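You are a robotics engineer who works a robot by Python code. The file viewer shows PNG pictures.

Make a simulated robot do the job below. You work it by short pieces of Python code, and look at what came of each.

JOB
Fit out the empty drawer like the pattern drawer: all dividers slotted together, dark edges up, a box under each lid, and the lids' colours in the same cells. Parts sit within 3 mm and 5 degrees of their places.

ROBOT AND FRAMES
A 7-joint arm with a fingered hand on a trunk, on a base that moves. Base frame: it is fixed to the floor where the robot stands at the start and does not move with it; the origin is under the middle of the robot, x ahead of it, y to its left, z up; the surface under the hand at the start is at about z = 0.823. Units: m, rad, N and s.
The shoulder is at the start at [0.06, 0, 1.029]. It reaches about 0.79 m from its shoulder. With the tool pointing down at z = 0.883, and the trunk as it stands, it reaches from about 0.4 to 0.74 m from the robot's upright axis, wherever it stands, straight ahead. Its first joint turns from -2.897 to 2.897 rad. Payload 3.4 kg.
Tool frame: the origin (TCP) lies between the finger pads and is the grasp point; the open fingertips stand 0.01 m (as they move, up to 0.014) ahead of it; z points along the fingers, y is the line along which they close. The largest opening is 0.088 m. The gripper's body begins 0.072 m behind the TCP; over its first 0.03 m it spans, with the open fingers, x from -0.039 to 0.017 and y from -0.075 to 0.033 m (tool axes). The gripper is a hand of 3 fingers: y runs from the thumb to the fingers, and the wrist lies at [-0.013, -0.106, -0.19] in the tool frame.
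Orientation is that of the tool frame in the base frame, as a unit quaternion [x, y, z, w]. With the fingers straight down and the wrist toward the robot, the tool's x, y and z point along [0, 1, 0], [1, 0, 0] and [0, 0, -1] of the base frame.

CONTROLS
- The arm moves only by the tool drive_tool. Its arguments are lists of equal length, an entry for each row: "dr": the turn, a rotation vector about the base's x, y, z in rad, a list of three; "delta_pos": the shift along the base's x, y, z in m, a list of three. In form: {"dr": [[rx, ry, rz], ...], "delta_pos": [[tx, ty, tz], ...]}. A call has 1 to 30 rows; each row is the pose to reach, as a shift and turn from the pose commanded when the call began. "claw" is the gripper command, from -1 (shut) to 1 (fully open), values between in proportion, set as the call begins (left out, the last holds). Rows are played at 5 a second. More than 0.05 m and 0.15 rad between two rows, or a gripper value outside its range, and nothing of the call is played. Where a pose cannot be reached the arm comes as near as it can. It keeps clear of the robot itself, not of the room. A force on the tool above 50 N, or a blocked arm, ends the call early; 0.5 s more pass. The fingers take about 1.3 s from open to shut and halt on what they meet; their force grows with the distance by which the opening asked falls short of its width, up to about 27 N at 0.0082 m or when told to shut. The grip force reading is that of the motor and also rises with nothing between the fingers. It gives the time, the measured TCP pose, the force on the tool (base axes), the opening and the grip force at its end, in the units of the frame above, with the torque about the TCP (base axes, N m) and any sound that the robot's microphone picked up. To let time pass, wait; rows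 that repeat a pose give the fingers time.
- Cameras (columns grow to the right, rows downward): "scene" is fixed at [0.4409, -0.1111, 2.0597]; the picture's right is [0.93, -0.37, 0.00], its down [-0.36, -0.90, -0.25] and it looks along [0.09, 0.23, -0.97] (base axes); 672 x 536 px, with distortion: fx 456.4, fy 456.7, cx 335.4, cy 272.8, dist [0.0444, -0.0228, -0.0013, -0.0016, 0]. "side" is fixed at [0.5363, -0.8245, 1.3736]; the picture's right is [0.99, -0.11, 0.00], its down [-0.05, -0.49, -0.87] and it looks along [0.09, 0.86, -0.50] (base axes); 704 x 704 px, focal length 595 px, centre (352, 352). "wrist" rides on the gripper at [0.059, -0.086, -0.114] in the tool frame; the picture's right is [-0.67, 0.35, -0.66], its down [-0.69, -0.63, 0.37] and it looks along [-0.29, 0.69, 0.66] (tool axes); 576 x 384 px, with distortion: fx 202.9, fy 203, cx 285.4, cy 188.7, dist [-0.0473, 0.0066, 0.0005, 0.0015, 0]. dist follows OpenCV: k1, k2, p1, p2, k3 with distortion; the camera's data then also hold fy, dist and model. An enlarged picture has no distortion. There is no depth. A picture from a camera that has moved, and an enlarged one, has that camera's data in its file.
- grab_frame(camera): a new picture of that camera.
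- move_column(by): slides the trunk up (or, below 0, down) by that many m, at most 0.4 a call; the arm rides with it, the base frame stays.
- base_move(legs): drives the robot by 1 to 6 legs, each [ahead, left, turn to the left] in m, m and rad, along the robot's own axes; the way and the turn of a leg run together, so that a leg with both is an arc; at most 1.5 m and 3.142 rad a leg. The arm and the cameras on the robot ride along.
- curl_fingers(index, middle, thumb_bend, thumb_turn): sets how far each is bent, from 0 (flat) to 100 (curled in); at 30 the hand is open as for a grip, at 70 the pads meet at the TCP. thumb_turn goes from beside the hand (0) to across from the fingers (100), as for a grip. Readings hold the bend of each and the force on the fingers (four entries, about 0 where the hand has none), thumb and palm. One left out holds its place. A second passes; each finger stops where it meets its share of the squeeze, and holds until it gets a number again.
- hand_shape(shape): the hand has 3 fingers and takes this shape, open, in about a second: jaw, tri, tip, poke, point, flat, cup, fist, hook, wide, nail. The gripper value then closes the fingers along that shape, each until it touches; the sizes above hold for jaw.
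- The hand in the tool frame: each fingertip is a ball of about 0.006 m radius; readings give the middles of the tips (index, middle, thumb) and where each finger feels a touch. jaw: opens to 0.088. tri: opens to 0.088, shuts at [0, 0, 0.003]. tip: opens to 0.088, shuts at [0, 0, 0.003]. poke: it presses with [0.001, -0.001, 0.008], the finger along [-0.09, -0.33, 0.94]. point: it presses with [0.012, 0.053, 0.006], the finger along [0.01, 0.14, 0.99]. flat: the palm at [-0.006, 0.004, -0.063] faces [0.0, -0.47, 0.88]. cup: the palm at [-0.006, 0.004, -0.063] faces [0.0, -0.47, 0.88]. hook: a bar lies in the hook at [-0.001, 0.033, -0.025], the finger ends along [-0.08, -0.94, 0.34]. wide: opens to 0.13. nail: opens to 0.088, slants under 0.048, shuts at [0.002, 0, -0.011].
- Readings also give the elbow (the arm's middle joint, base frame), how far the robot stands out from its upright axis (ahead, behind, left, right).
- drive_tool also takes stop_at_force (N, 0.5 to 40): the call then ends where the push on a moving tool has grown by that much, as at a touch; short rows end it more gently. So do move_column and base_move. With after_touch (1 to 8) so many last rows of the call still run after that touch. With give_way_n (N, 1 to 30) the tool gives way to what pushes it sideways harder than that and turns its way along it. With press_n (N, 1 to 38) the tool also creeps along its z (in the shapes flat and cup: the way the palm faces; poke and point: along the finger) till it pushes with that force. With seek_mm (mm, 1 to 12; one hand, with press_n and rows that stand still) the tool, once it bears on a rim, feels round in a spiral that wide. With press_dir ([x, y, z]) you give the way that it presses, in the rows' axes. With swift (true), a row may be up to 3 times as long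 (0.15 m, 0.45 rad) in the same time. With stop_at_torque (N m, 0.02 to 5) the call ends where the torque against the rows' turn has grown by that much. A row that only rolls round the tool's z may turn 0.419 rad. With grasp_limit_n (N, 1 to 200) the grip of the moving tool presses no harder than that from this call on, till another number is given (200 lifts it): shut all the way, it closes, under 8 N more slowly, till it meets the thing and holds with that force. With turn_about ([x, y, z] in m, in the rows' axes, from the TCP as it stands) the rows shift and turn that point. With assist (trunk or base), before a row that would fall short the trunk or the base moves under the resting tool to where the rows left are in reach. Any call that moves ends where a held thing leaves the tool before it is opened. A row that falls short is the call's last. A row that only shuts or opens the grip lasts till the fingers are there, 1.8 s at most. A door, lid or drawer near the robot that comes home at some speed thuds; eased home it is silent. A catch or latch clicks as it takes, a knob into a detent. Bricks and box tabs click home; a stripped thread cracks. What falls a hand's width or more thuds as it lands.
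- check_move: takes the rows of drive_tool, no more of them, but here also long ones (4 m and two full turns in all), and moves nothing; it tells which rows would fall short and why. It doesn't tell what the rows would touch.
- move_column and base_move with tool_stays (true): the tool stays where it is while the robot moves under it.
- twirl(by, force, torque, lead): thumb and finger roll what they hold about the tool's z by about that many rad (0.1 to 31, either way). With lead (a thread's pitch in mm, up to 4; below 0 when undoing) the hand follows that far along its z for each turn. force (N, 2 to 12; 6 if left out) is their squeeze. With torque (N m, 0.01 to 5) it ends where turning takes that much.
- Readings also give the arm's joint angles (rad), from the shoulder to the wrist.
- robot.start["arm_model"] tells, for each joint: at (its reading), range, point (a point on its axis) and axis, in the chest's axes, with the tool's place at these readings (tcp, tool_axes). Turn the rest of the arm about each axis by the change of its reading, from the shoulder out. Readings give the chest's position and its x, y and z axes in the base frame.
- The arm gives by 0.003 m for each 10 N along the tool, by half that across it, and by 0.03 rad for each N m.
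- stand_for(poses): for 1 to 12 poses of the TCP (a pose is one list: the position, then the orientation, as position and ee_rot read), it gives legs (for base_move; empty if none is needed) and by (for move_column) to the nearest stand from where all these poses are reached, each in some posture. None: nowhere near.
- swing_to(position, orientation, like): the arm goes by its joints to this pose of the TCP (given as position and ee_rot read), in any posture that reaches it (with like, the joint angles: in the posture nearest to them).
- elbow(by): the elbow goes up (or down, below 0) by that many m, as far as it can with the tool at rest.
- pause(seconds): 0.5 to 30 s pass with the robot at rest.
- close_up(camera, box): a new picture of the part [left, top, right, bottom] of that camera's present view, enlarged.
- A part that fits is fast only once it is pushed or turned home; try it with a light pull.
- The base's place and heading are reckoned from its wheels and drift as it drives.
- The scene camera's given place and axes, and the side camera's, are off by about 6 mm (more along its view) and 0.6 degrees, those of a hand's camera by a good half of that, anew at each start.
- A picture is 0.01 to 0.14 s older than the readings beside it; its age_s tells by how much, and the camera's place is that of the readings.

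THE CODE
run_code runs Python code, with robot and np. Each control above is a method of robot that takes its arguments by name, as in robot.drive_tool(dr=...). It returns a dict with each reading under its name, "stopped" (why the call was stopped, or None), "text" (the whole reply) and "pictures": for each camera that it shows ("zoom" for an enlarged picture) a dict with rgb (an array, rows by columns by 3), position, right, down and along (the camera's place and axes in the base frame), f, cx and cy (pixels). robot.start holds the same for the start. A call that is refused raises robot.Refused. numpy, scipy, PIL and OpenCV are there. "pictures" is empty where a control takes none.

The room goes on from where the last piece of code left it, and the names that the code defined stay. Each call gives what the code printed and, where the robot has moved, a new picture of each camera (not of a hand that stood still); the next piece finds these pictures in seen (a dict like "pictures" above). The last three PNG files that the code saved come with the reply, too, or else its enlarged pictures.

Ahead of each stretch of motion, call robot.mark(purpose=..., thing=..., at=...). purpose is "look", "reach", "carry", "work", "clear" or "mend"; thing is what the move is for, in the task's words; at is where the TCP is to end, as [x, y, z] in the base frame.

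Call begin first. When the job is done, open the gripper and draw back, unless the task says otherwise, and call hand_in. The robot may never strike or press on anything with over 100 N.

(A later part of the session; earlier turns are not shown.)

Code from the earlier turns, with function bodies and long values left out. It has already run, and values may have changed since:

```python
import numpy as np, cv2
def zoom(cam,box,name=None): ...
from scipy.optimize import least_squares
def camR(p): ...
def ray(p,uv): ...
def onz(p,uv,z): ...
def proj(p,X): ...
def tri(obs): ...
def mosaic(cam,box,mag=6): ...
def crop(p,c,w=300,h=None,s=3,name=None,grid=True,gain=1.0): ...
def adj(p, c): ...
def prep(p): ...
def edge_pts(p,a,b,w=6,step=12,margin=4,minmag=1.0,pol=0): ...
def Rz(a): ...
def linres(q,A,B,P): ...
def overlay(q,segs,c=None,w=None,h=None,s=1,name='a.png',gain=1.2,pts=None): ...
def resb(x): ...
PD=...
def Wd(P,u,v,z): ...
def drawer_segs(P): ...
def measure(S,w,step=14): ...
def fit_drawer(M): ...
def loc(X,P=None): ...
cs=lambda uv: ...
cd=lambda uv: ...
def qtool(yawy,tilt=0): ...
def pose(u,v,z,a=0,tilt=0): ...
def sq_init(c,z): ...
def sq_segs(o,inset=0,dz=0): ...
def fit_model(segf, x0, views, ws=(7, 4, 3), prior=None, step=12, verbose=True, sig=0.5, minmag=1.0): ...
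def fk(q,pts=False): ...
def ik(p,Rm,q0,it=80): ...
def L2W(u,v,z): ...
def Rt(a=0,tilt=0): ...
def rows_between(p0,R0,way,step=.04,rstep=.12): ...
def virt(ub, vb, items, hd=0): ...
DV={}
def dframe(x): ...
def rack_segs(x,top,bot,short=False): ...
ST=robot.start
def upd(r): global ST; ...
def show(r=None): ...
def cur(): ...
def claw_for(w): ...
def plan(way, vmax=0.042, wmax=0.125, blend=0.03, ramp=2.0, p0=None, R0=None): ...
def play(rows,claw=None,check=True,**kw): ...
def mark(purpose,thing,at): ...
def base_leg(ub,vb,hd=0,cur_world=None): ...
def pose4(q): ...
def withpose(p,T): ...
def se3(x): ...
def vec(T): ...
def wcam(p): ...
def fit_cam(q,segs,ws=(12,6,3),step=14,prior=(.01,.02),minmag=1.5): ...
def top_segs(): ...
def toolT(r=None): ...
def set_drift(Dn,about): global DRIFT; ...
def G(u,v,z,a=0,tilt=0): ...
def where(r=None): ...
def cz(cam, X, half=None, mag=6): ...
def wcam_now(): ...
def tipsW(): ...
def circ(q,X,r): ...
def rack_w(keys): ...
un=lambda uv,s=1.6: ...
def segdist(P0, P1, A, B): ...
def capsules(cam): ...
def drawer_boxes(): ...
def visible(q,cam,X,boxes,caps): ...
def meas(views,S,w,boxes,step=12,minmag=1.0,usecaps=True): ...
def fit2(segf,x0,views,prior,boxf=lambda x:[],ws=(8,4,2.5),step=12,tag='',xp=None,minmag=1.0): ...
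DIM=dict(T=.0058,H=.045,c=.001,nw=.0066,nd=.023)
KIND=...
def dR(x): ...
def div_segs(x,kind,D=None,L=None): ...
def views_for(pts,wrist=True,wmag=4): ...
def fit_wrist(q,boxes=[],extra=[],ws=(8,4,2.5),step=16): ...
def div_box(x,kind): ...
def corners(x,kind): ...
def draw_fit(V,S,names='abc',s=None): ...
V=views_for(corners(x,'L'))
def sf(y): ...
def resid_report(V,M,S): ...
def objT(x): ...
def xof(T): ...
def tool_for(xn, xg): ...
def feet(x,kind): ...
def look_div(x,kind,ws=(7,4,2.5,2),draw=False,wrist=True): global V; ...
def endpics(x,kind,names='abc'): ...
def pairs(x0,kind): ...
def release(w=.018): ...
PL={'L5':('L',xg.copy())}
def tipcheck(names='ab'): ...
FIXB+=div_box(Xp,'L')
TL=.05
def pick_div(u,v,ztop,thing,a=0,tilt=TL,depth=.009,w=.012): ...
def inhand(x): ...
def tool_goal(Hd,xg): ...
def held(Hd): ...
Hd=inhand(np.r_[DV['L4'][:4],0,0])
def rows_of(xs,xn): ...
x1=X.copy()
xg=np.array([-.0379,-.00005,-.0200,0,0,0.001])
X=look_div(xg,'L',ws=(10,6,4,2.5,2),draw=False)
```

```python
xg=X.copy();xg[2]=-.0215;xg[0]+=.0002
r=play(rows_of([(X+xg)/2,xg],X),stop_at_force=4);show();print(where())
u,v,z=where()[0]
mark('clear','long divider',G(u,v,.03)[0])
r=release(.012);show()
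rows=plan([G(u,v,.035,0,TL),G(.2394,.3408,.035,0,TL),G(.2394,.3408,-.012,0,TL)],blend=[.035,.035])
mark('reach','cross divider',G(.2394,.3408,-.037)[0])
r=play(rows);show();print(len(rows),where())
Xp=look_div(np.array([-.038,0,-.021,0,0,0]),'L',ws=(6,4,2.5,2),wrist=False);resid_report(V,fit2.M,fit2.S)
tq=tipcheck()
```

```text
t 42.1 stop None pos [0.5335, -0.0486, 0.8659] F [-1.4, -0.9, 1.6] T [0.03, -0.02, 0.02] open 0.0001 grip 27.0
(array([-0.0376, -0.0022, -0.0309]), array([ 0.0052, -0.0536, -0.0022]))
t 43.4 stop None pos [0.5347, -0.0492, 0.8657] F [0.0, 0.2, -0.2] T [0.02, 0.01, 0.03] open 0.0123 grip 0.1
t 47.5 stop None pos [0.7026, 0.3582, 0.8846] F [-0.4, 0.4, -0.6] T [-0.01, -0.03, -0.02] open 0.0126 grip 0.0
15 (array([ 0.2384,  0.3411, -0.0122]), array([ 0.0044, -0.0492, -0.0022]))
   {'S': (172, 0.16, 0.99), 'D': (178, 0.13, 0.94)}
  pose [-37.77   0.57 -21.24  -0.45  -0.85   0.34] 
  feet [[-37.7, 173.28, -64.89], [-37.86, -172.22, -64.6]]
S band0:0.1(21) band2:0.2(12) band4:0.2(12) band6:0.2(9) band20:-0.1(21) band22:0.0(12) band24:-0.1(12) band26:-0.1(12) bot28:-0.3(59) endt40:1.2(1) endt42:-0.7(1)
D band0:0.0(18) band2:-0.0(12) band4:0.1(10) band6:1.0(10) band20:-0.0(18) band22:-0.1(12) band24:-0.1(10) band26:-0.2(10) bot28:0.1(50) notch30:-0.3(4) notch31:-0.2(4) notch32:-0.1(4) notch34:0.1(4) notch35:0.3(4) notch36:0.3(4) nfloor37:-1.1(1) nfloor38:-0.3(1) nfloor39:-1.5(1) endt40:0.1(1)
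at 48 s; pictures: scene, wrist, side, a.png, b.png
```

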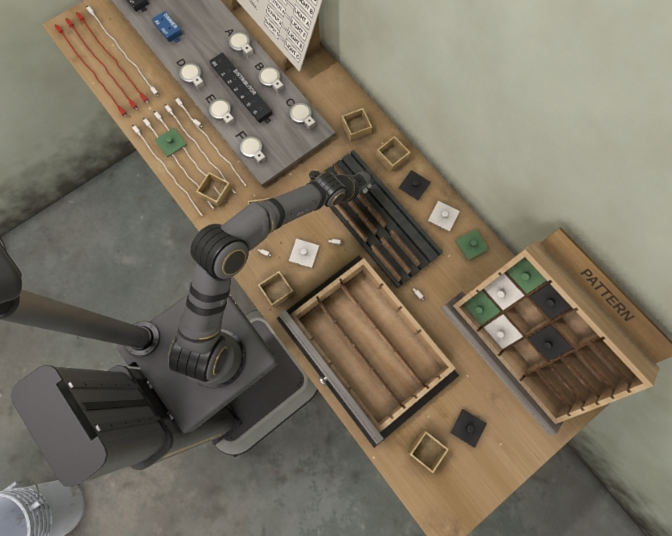

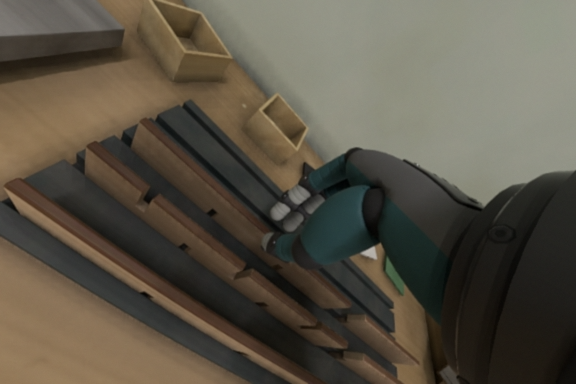

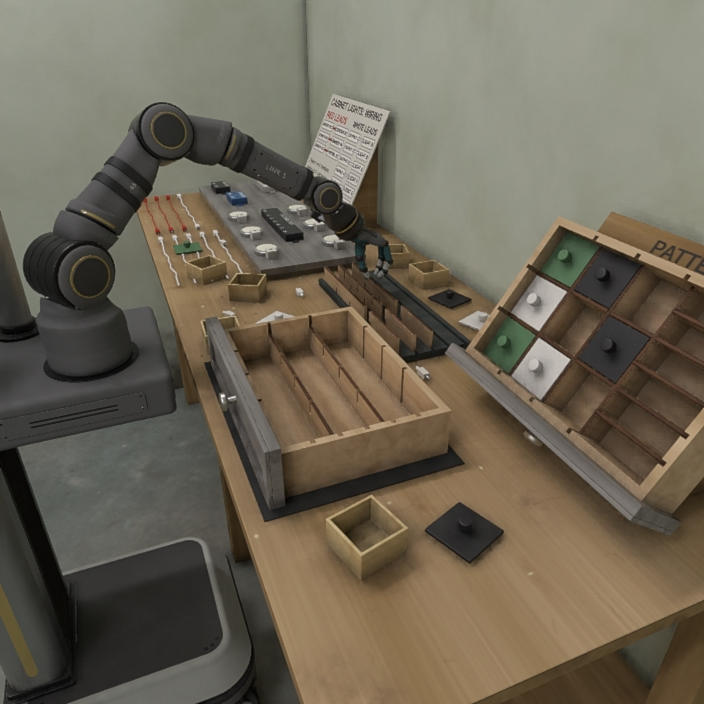

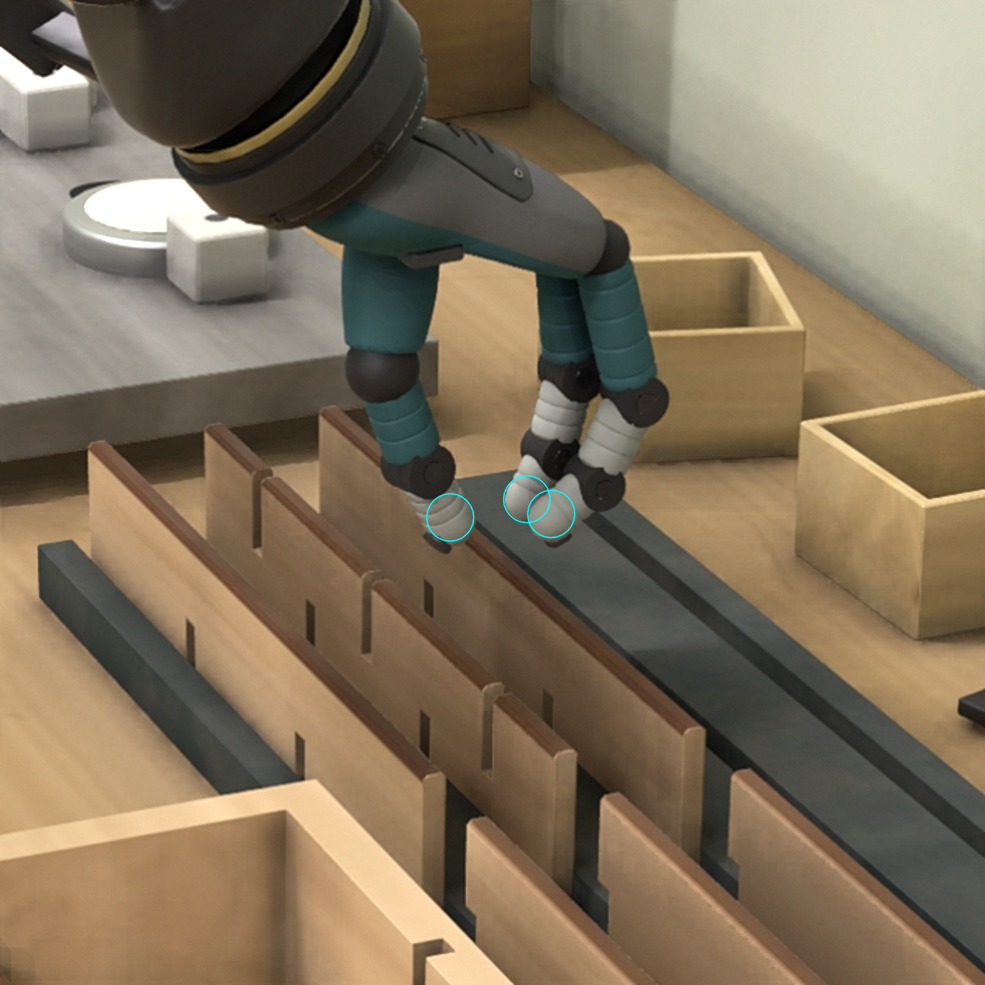

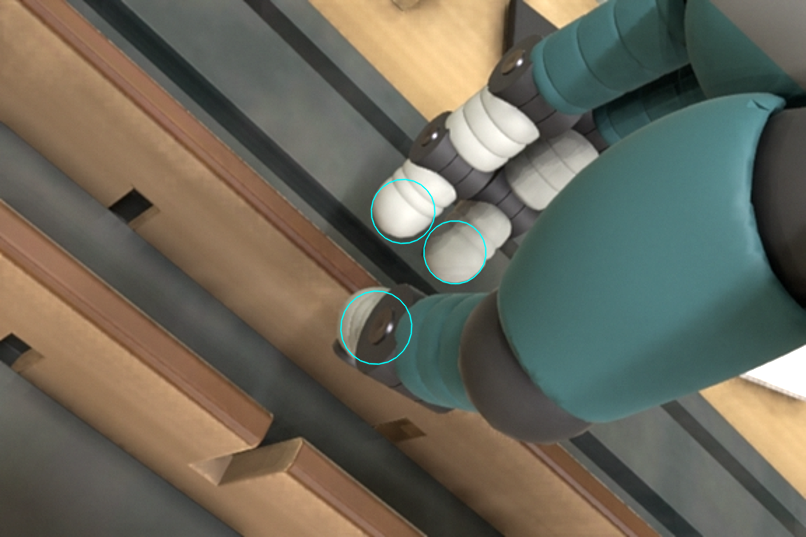

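```python
PL['L4']=('L',Xp);FIXB+=div_box(Xp,'L')
def carry_cross(key,kind,cv,du=0):
    global Hd,X
    Hd=inhand(np.r_[DV[key][:4],0,0]);assert ST['grasp_force']>15
    u,v,z=where()[0]
    xg=np.array([0.0002,cv,.0435+.007,-np.pi/2,0,0]);pg,Rg=tool_goal(Hd,xg)
    mark('carry','cross divider',pg-[0,0,.07])
    off=Rz(PD['yaw'])@[.012,.006,.022]
    r=play(plan([G(u,v,.045,0,TL),G(.6*u,(v+cv)/2,.07,-.8,TL),(pg+off,Rg),(pg,Rg)],blend=[.035,.08,.015],vmax=.035,wmax=.13,ramp=3));show();print(where())
    X=look_div(held(Hd),kind,ws=(14,10,6,4,2.5,2),draw=True)
pick_div(.2394,.3410,-.0275,'cross divider')
carry_cross('C3','C',PD['c1'])
```

```text
t 48.9 stop None pos [0.7023, 0.3582, 0.8593] F [0.6, 0.0, 0.2] T [-0.01, -0.05, -0.03] open 0.0126 grip 0.0
(array([ 0.2382,  0.3412, -0.0375]), array([ 0.0016, -0.0488, -0.0022]))
t 50.2 stop None pos [0.7027, 0.3587, 0.8591] F [1.2, 0.3, -0.6] T [0.0, -0.02, 0.05] open 0.0007 grip 26.4
[[0.0046, 0.0051, 0.0022], [-0.0115, 0.0053, 0.0023], [-0.0014, -0.0075, 0.0027]] [[0.0048, 0.002, 0.0033], [-0.0124, 0.002, 0.0029], [-0.0012, -0.0038, 0.002]] [16.5, 10.3, 0.0, 0.1, 25.7, 0.0]
t 54.4 stop None pos [0.5424, 0.0567, 0.9383] F [0.0, -0.3, 0.0] T [0.0, 0.01, -0.02] open 0.0 grip 27.8
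(array([0.0004, 0.0964, 0.0415]), array([-0.0351, -0.0346, -1.5687]))
  wrist n 277 med 0.17 inl 0.99 corr [-0.7099 -1.5356 -0.4041  0.9662  0.8242 -1.1926]
   {'S': (17, 0.34, 0.82), 'D': (44, 0.77, 0.66), 'W': (27, 0.57, 0.74)}
  pose [   -2.1     94.25    52.13 -1576.32    -2.65    19.06] 
  feet [[112.54, 94.45, 8.33], [-116.96, 95.72, 8.94]]
at 54 s; pictures: scene, wrist, side, a.png, b.png, c.png
```

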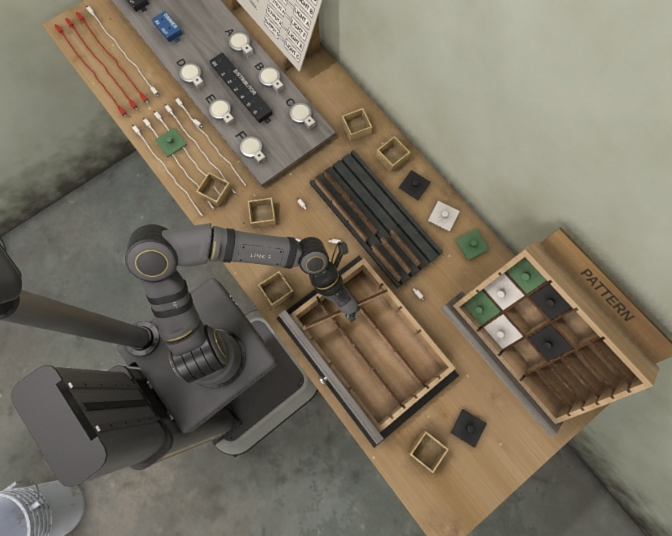

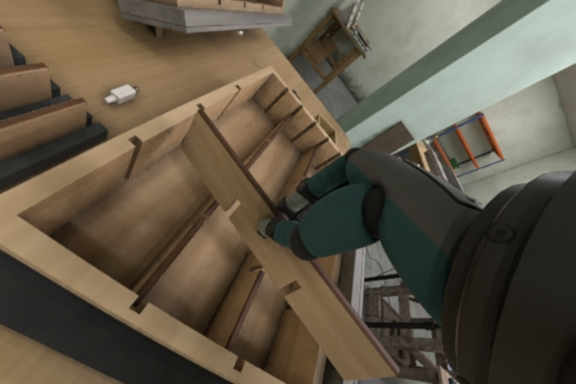

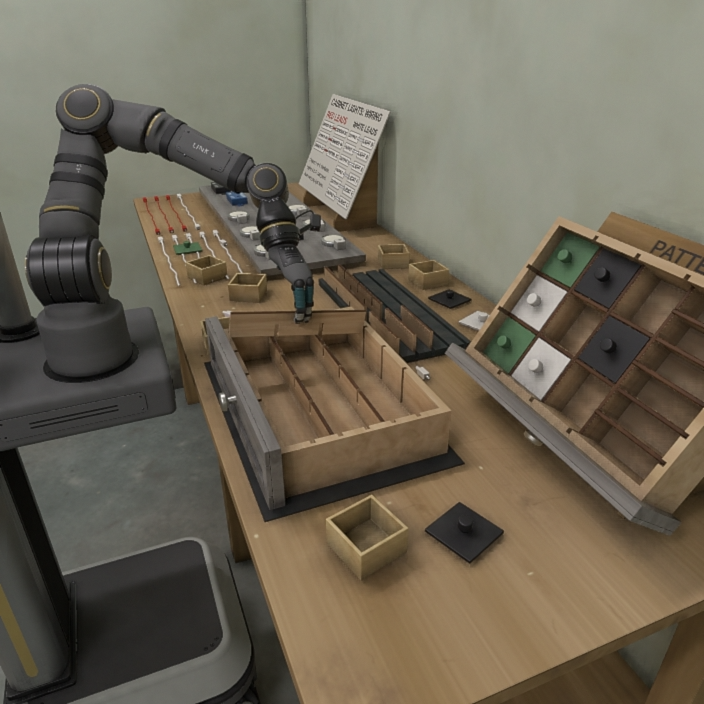

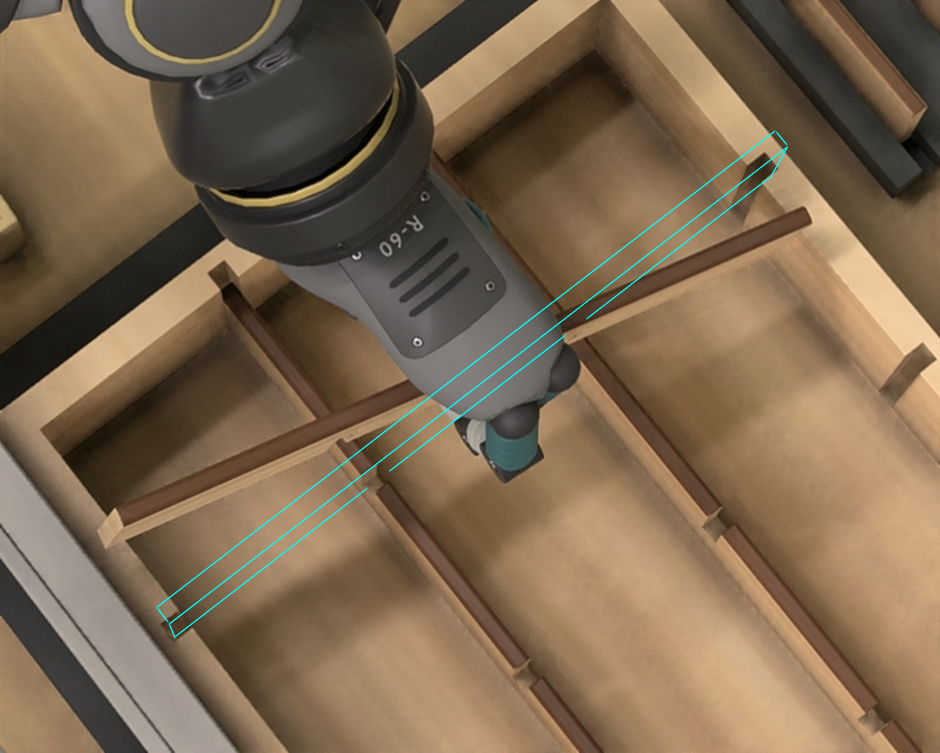

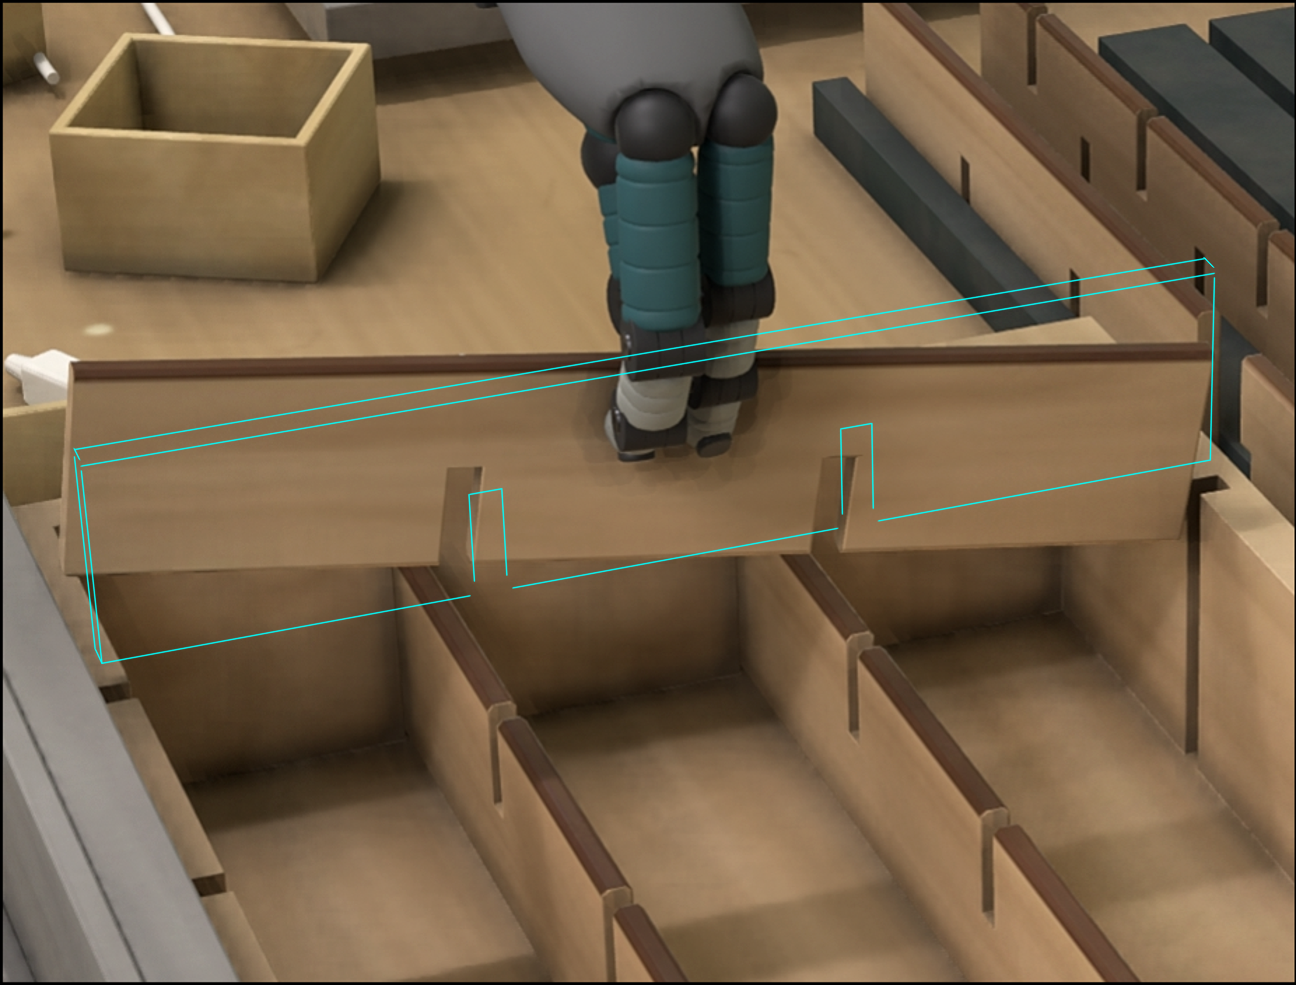

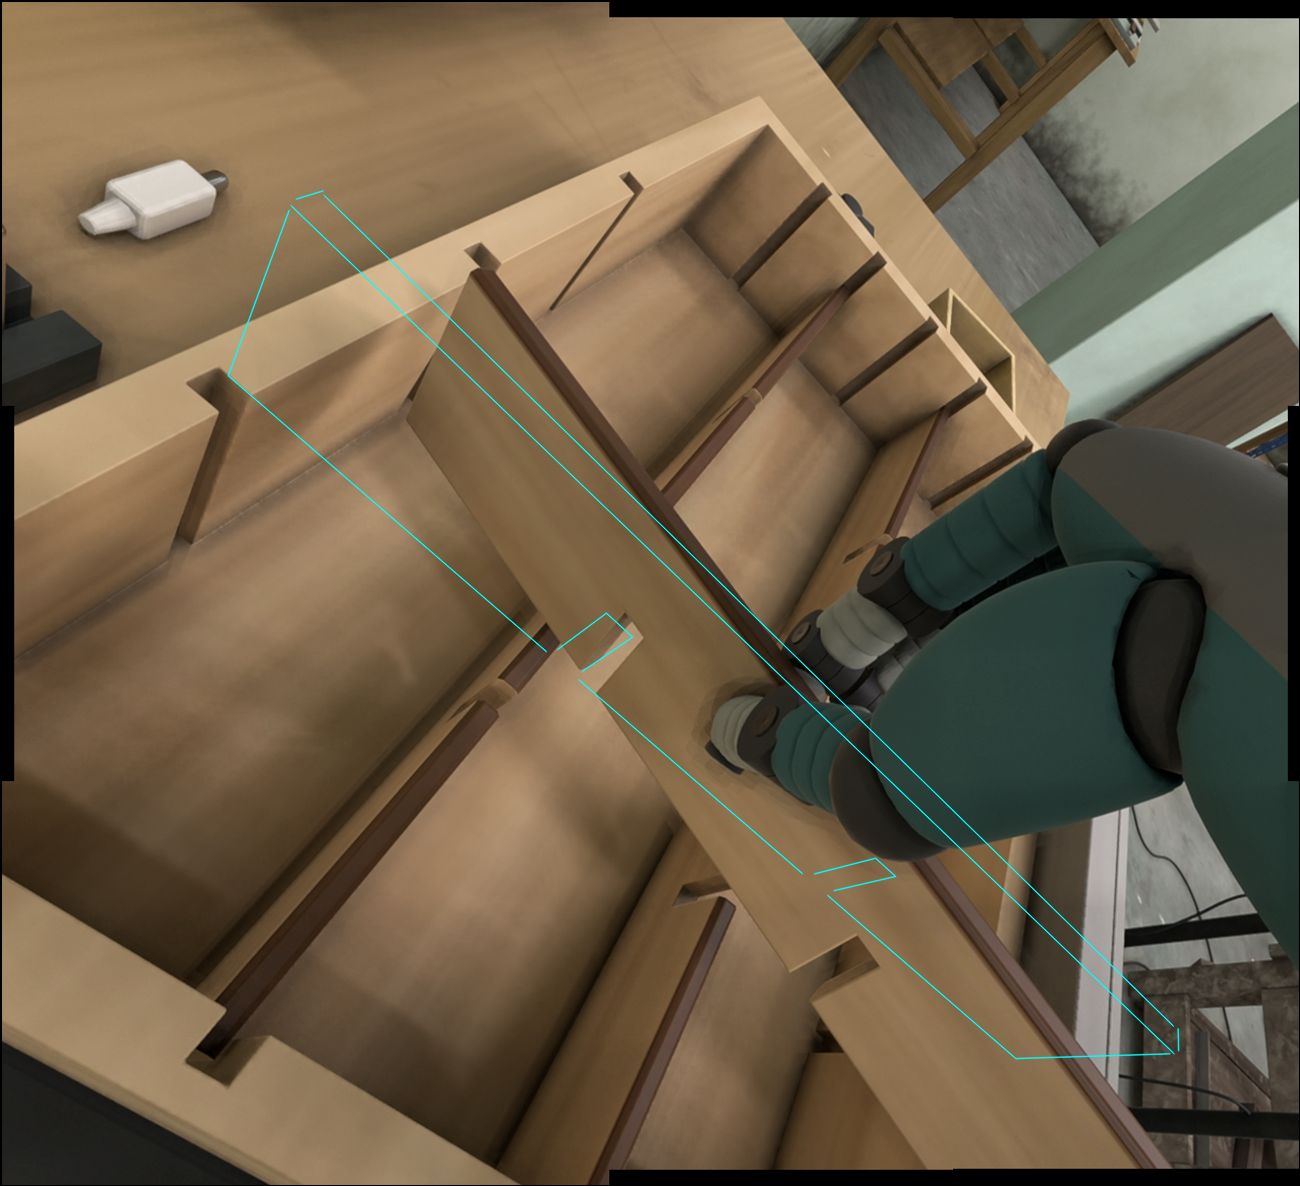

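```python
print(ST['text'])
sc={k:min(1.4,1300/max(V[k]['rgb'].shape[:2])) for k in V}
A_=loc(tri([(V['S'],un((806,214),sc['S'])),(V['D'],un((1211,347),sc['D'])),(V['W'],un((484,270),sc['W']))])[0])
B_=loc(tri([(V['S'],un((119,514),sc['S'])),(V['D'],un((72,366),sc['D']))])[0]);print(A_,B_)
d=A_-B_;x0=np.r_[(A_+B_)/2,np.arctan2(-d[0],d[1]),np.arcsin(d[2]/np.linalg.norm(d)),0]
V['W']=fit_wrist(V['W'],div_box(x0,'C'))
best=[]
for ro in(-.15,0,.15):
    x0[5]=ro;x=fit2(lambda y:div_segs(y,'C'),x0,V,np.array([.003,.003,.003,.02,.03,.1]),ws=(16,10,6,4,2.5,2));print(np.round(x*1000,2),np.round(feet(x,'C'),2).tolist());best.append((sum(len(m[2]) for m in fit2.M),x))
X=max(best,key=lambda k:k[0])[1];draw_fit(V,div_segs(X,'C'))
```

```text
time_s: 54.4
position: [0.5424, 0.0567, 0.9383]
ee_rot: [0.99, 0.142, 0.003, 0.022]
contact_force: [0.0, -0.3, 0.0]
wrist_torque: [0.0, 0.01, -0.02]
opening: 0.0
grasp_force: 27.8
shape: jaw
bend: [69.0, 73.0, 69.0, 97.0]
finger forces: [18.3, 2.6, 0.0, 0.1, 20.8, 0.0]
fingertips: [[0.0055, 0.0061, 0.0043], [-0.0091, 0.0004, -0.0002], [0.0094, -0.0055, 0.0014]]
touch: [[0.0062, 0.0029, 0.003], [-0.0061, -0.0041, -0.0007], [0.0073, -0.0029, 0.0026]]
joint angles: [-1.335, 0.749, -1.604, 2.147, 0.101, 0.852, 1.297]
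elbow: [0.2133, 0.2508, 1.2196]
joints allow a turn about the tool's z of: [2.269, -1.047]
trunk travel left (down, up): [-0.502, 0.088]
robot x, y, heading: [0.1376, 0.0583, 0.285]
stands out: [0.471, 0.255, 0.272, 0.276]
chest position: [0.1311, 0.057, 1.0286]
chest axes: [[0.9599, 0.2804, 0.0004], [-0.2804, 0.9599, -0.0008], [-0.0006, 0.0007, 1.0]]
[0.1013 0.0706 0.0449] [-0.1099  0.1253  0.0557]
  wrist n 288 med 0.17 inl 0.99 corr [ 0.0164  0.0229 -0.0513 -0.1503  0.0199 -0.0182]
   {'S': (88, 0.23, 1.0), 'D': (118, 0.3, 0.86), 'W': (29, 0.7, 0.66)}
[   -3.41    98.23    53.31 -1810.99   -53.56  -125.25] [[104.35, 66.25, 4.07], [-118.24, 120.77, 16.36]]
   {'S': (45, 0.71, 0.67), 'D': (158, 0.47, 0.72), 'W': (88, 0.63, 0.74)}
[   -4.34    97.65    50.24 -1825.45   -45.2     72.13] [[105.49, 72.3, 1.72], [-116.39, 130.06, 12.09]]
   {'S': (46, 0.76, 0.63), 'D': (165, 0.5, 0.74), 'W': (85, 0.58, 0.75)}
[   -5.96    98.04    50.35 -1825.05   -45.61    70.44] [[103.84, 72.67, 1.77], [-118.05, 130.34, 12.23]]
at 54 s; pictures: a.png, b.png, c.png
```

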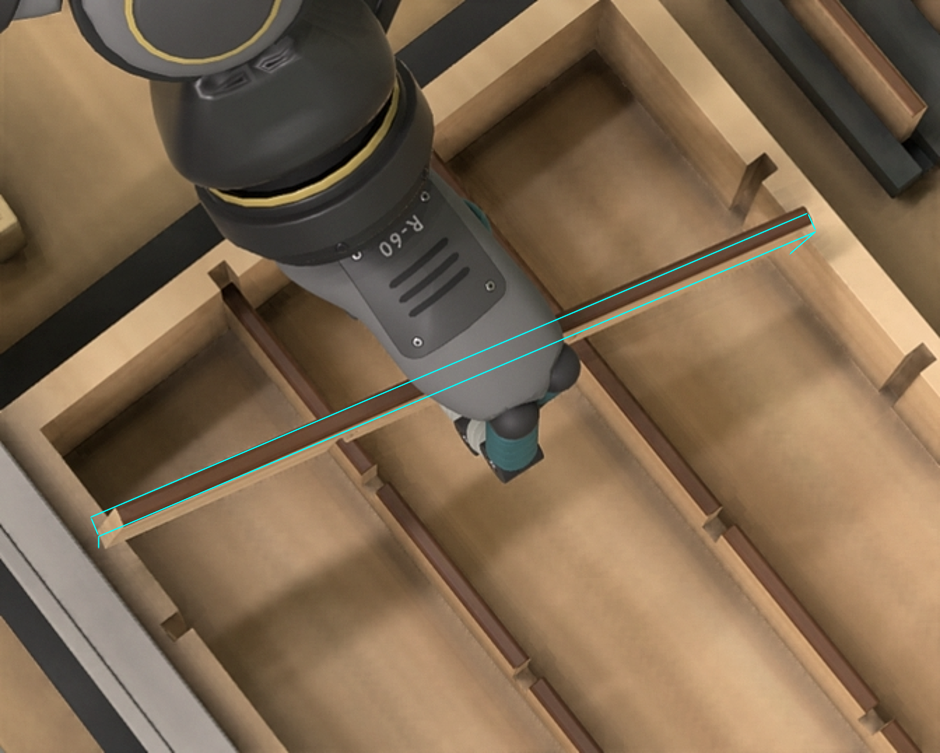

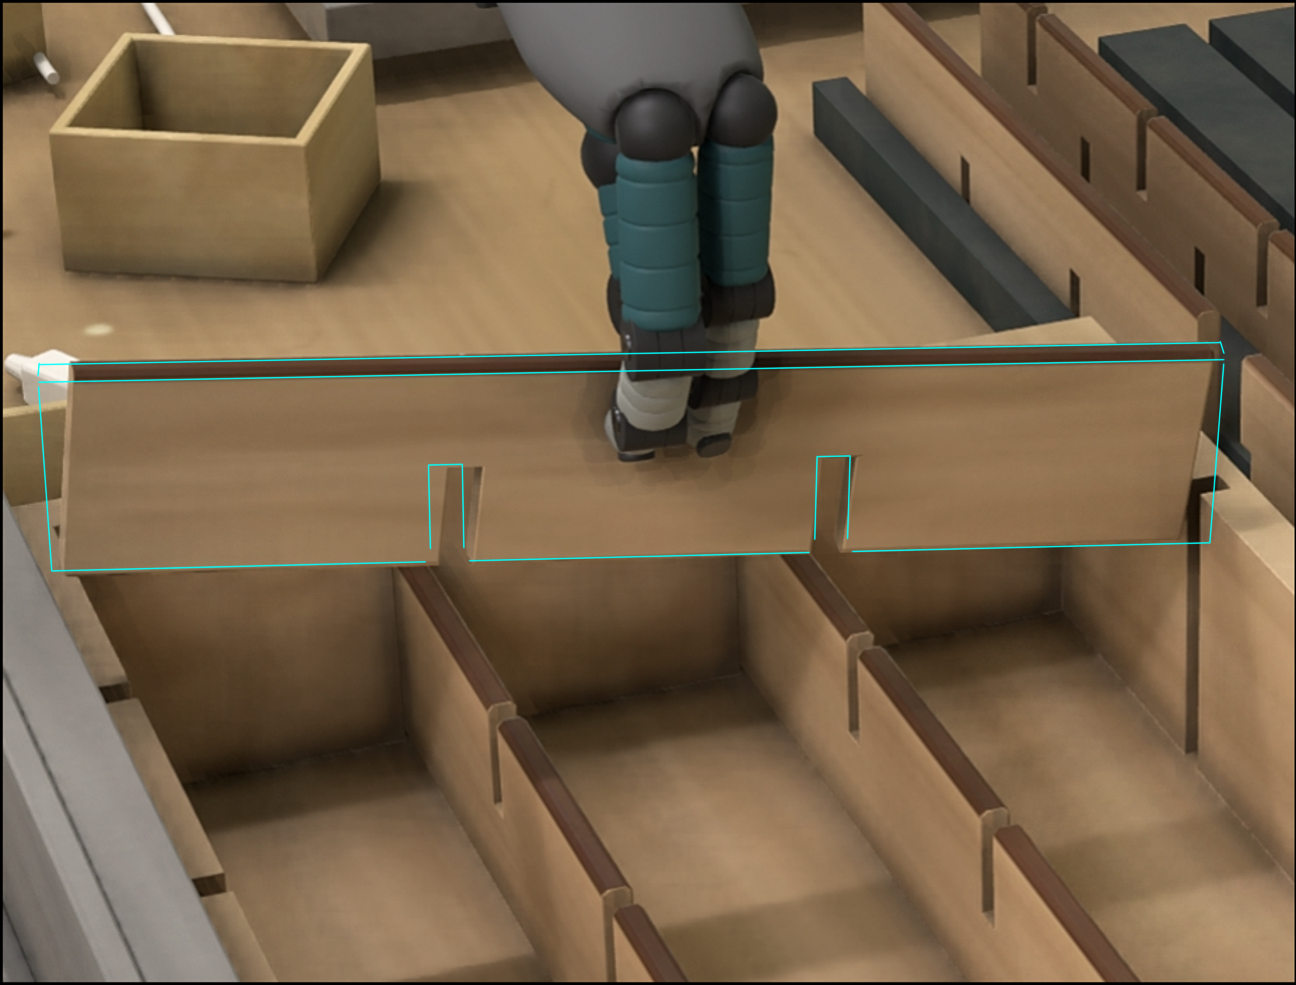

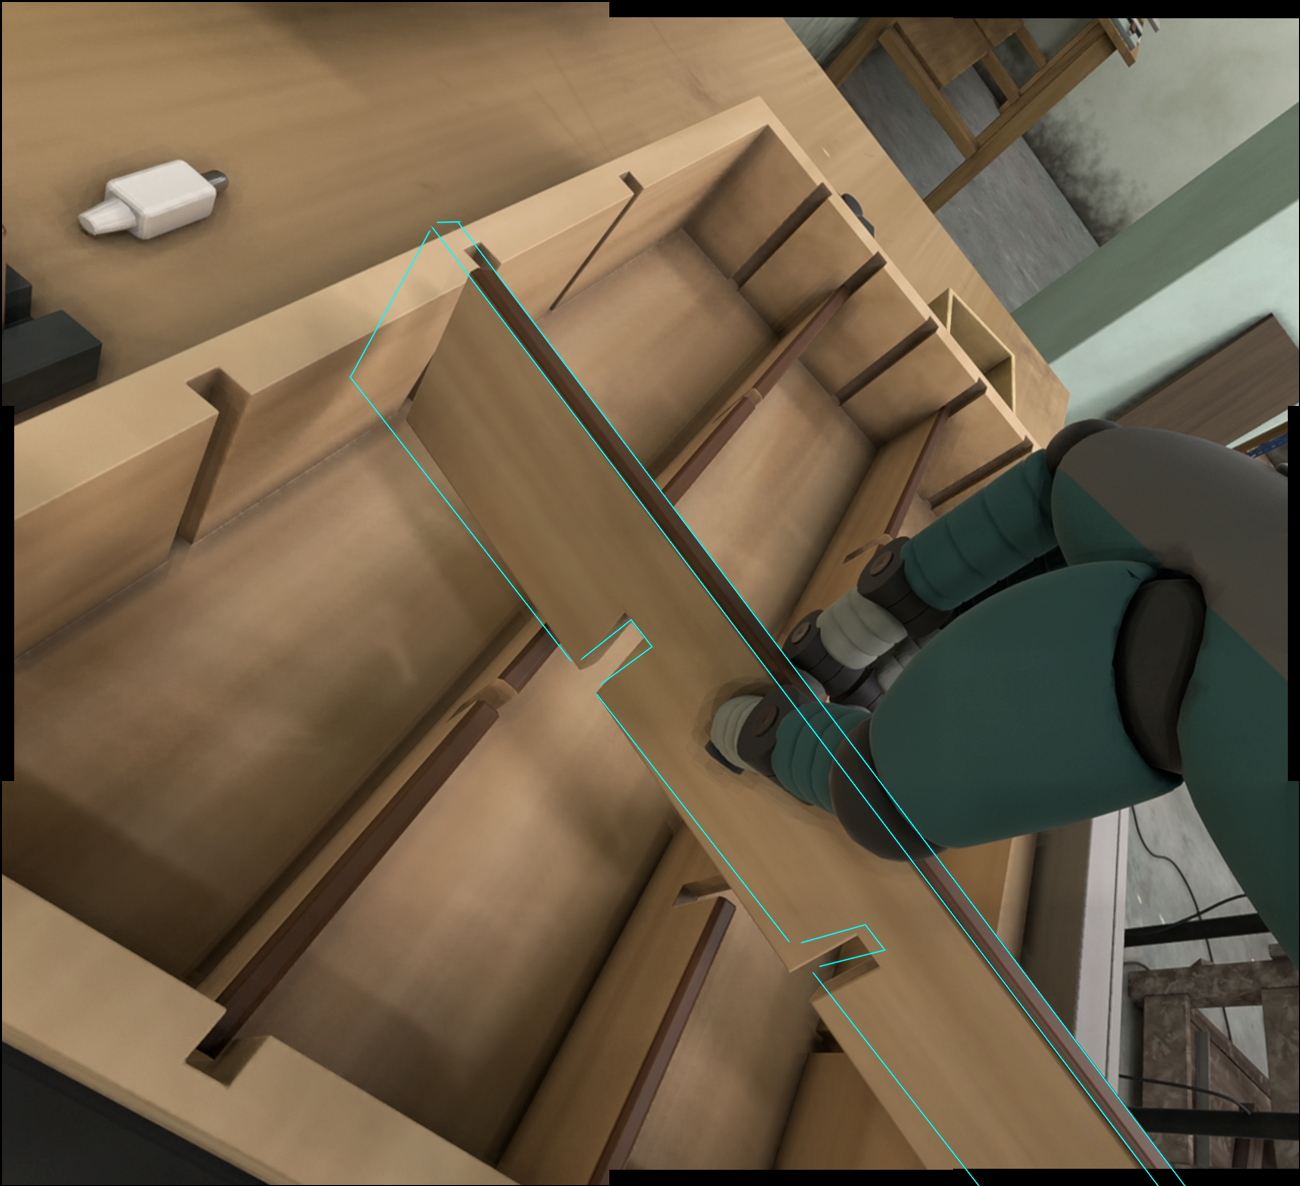

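```python
def fit_pts(obs,x0):
    res=lambda x:np.concatenate([proj(V[k],dframe(x)(*P))[0]-un(uv,sc[k]) for k,P,uv in obs])
    s=least_squares(res,x0,x_scale=1e-3);print(np.round(s.fun,1));return s.x
Lh=KIND['C']['L']/2;H=DIM['H']
obs=[('S',(0,Lh,0),(806,214)),('S',(0,-Lh,0),(119,514)),('S',(.003,-Lh,-H),(107,547)),('D',(.003,Lh,-.001),(1213,357)),('D',(.003,Lh,-H),(1180,539)),('D',(.003,-Lh,-.001),(74,380)),('D',(.003,-Lh,-H),(66,574)),('W',(0,Lh,0),(484,270)),('W',(-.003,Lh,-H),(407,424)),('W',(-.003,-.0347,-H),(790,971)),('W',(-.003,-.0413,-H),(811,1001))]
x=fit_pts(obs,x0);print(x*1000)
X=fit2(lambda y:div_segs(y,'C'),x,V,np.array([.003,.003,.003,.02,.03,.1]),ws=(10,6,4,2.5,2));print(np.round(X*1000,2),np.round(feet(X,'C'),2).tolist())
resid_report(V,fit2.M,fit2.S);draw_fit(V,div_segs(X,'C'),s=.7)
```

```text
[ -3.2  17.5 -33.1  -1.8 -19.1  -4.4  -6.7  14.9   8.4  20.2 -39.8  -0.4 -24.4  -0.5 -11.3 -18.7 -23.8 -28.4   1.1  -7.1  -2.3 -12.6]
[   -9.6049   100.8773    47.7313 -1868.0367   -44.9405    13.0751]
   {'S': (33, 0.83, 0.64), 'D': (74, 0.88, 0.58), 'W': (94, 0.41, 0.88)}
[   -9.02   101.15    47.81 -1883.53   -42.46    25.92] [[98.66, 67.51, -0.51], [-119.51, 138.06, 9.23]]
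S band0:-0.5(13) bot2:-0.1(5) bot3:0.3(1) bot4:0.5(4) endv8:-0.2(1) band13:-0.1(9)
D band0:0.3(18) bot2:-0.6(9) bot3:-0.2(2) bot4:-0.3(2) endv5:-0.7(6) notch6:-0.4(2) endv8:0.3(1) sil14:0.3(33) endt28:-0.5(1)
W sil1:0.2(12) band13:-0.2(10) bot15:0.1(16) bot16:-0.2(25) bot17:0.0(23) endv18:-0.5(2) notch19:-0.9(2) notch22:0.5(2) nceil24:-0.9(1) nceil25:-1.0(1)
at 54 s; pictures: a.png, b.png, c.png
```

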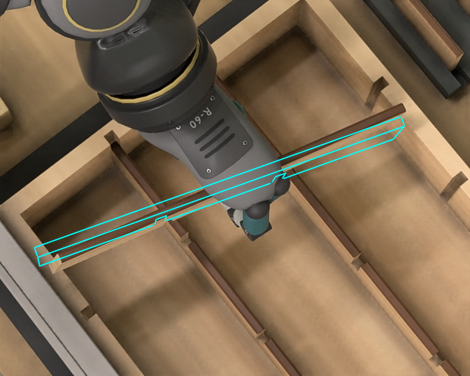

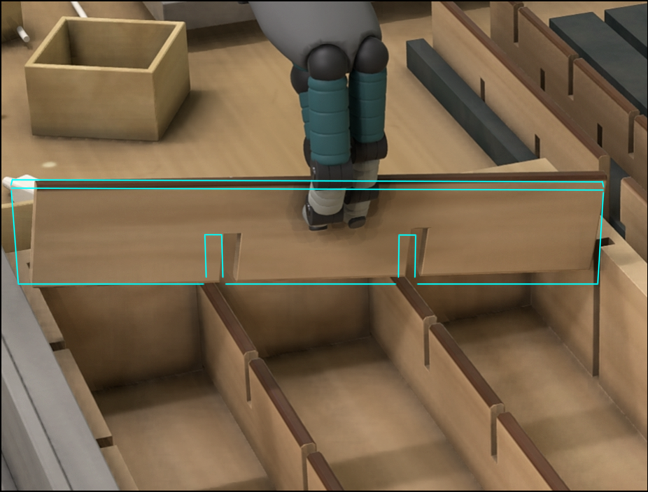

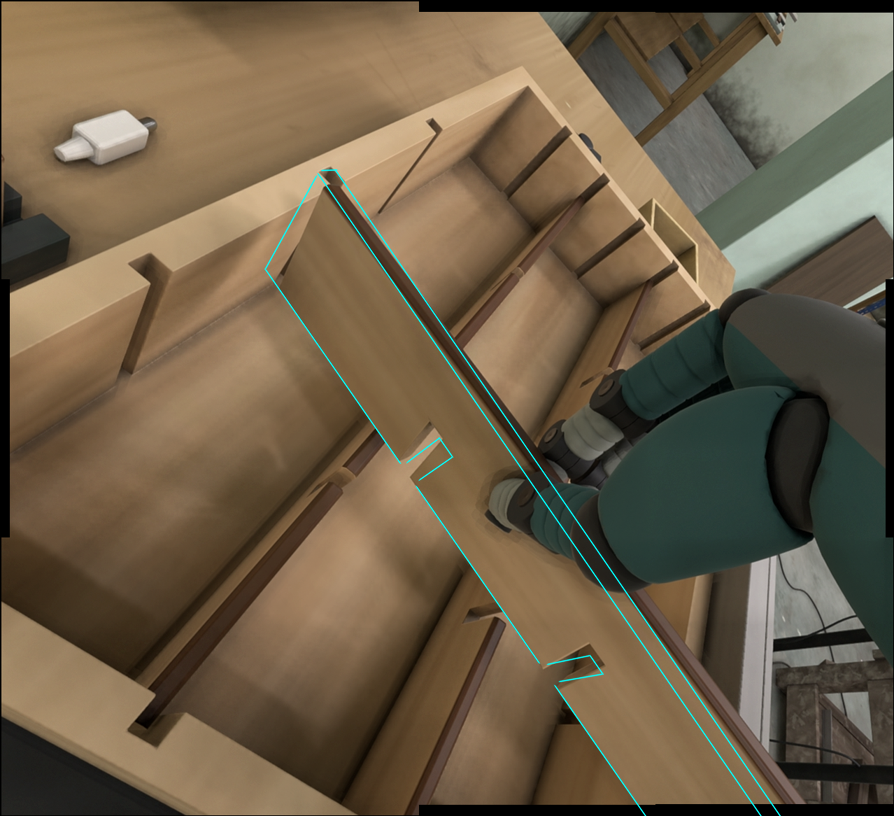

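```python
print({k:V[k]['age_s'] for k in V})
for ks_ in('SD','DW','SW'):
    print(ks_,fit_pts([o for o in obs if o[0] in ks_],x0)*1000)
r=upd(robot.pause(seconds=0.5));show();print(ST['fingertips'],ST['touch'],ST['finger forces'],ST['bend'])
V=views_for(np.r_[corners(x0,'C'),corners(np.array([0,.096,.05,-np.pi/2,0,0]),'C')]);V['W']=fit_wrist(V['W'],div_box(x0,'C'))
draw_fit(V,[])
```

```text
{'S': 0.057, 'D': 0.093, 'W': 0.017}
[ -2.4 -14.3  -9.1   9.7  -2.6  -1.4  10.5   5.6  18.1   1.7 -14.5   2.   -4.5  -4.9]
SD [   -2.4097   101.0576    47.6306 -1775.0833   -73.8068   116.4146]
[-11.4  12.1   6.3  22.1 -41.8  -5.5 -25.9  -1.7  -7.9 -14.9  -9.9 -29.   -3.9   1.2  -7.9  -3.6]
DW [   -9.7469   104.554     47.1173 -1895.3738   -34.5691   -55.584 ]
[ -3.   27.3 -32.9   0.2 -21.7  -1.8  -7.4   1.8 -14.9 -11.5   4.   -6.5   0.7 -12.2]
SW [  -10.5313    99.1024    45.2944 -1877.5037   -71.5431    15.679 ]
t 54.9 stop None pos [0.5424, 0.0567, 0.9385] F [-0.3, 0.9, 0.2] T [0.0, -0.04, 0.0] open 0.0 grip 26.7
Traceback (most recent call last):
  File "code44", line 5, in <module>
    r=upd(robot.pause(seconds=0.5));show();print(ST['fingertips'],ST['touch'],ST['finger forces'],ST['bend'])
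                                                                  ~~^^^^^^^^^
KeyError: 'touch'
at 55 s; pictures: scene, wrist, side
```

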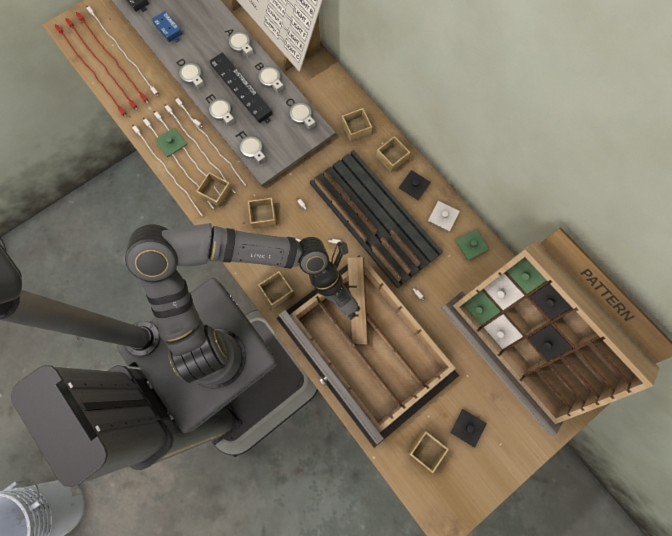

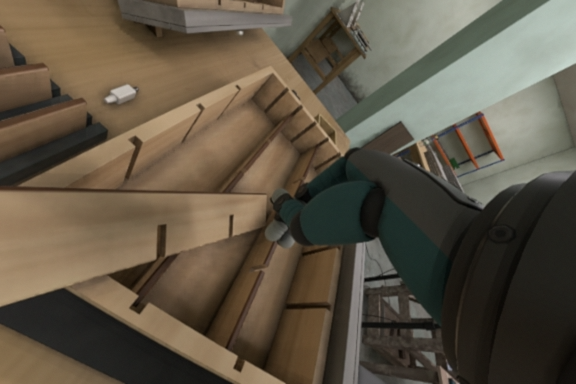

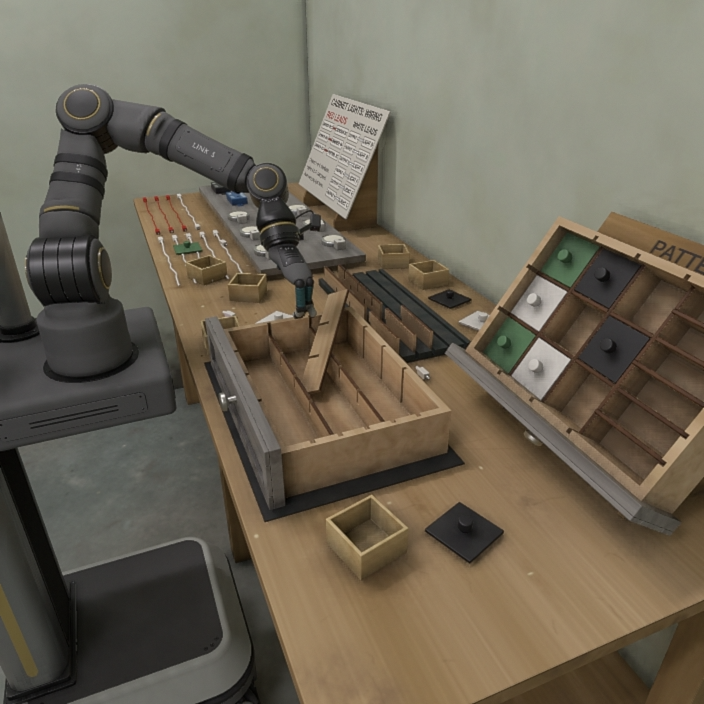

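```python
print(ST['text'])
r=upd(robot.pause(seconds=1.5));print(r['text'])
def drawer_views(wrist=True):
    return views_for(np.array([L2W(u,v,z) for u in(-.125,.13) for v in(-.18,.22) for z in(0.03,-.06)]),wrist=wrist)
V=drawer_views();draw_fit(V,[])
```

```text
time_s: 54.9
position: [0.5424, 0.0567, 0.9385]
ee_rot: [0.99, 0.142, 0.003, 0.022]
contact_force: [-0.3, 0.9, 0.2]
mean force: [-0.03, -0.01, -0.37]
wrist_torque: [0.0, -0.04, 0.0]
opening: 0.0
grasp_force: 26.7
shape: jaw
bend: [75.0, 75.0, 84.0, 94.0]
finger forces: [0.0, 0.0, 0.0, 0.0, 0.1, 0.0]
fingertips: [[0.0036, -0.0088, -0.0021], [-0.0084, -0.0055, -0.0021], [0.0141, 0.0142, -0.008]]
joint angles: [-1.335, 0.749, -1.606, 2.147, 0.101, 0.853, 1.297]
elbow: [0.2133, 0.2508, 1.2196]
trunk travel left (down, up): [-0.502, 0.088]
robot x, y, heading: [0.1376, 0.0583, 0.285]
stands out: [0.471, 0.255, 0.272, 0.276]
chest position: [0.1311, 0.057, 1.0286]
chest axes: [[0.9599, 0.2804, 0.0004], [-0.2804, 0.9599, -0.0008], [-0.0006, 0.0006, 1.0]]
time_s: 56.4
position: [0.5424, 0.0567, 0.9385]
ee_rot: [0.99, 0.142, 0.003, 0.022]
contact_force: [-0.4, 0.2, -0.3]
mean force: [0.01, 0.19, -0.02]
wrist_torque: [-0.02, 0.04, 0.0]
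opening: 0.0
grasp_force: 26.9
shape: jaw
bend: [75.0, 75.0, 86.0, 94.0]
finger forces: [0.0, 0.0, 0.0, 0.1, 0.0, 0.0]
fingertips: [[0.0039, -0.0079, -0.0012], [-0.0086, -0.0063, -0.0027], [0.0146, 0.0142, -0.0078]]
joint angles: [-1.335, 0.749, -1.604, 2.147, 0.101, 0.853, 1.297]
elbow: [0.2104, 0.25, 1.2194]
trunk travel left (down, up): [-0.502, 0.088]
robot x, y, heading: [0.1376, 0.0583, 0.285]
stands out: [0.471, 0.255, 0.272, 0.276]
chest position: [0.1311, 0.057, 1.0286]
chest axes: [[0.9599, 0.2804, 0.0004], [-0.2804, 0.9599, -0.0008], [-0.0006, 0.0006, 1.0]]
at 56 s; pictures: scene, wrist, side, a.png, b.png, c.png
```

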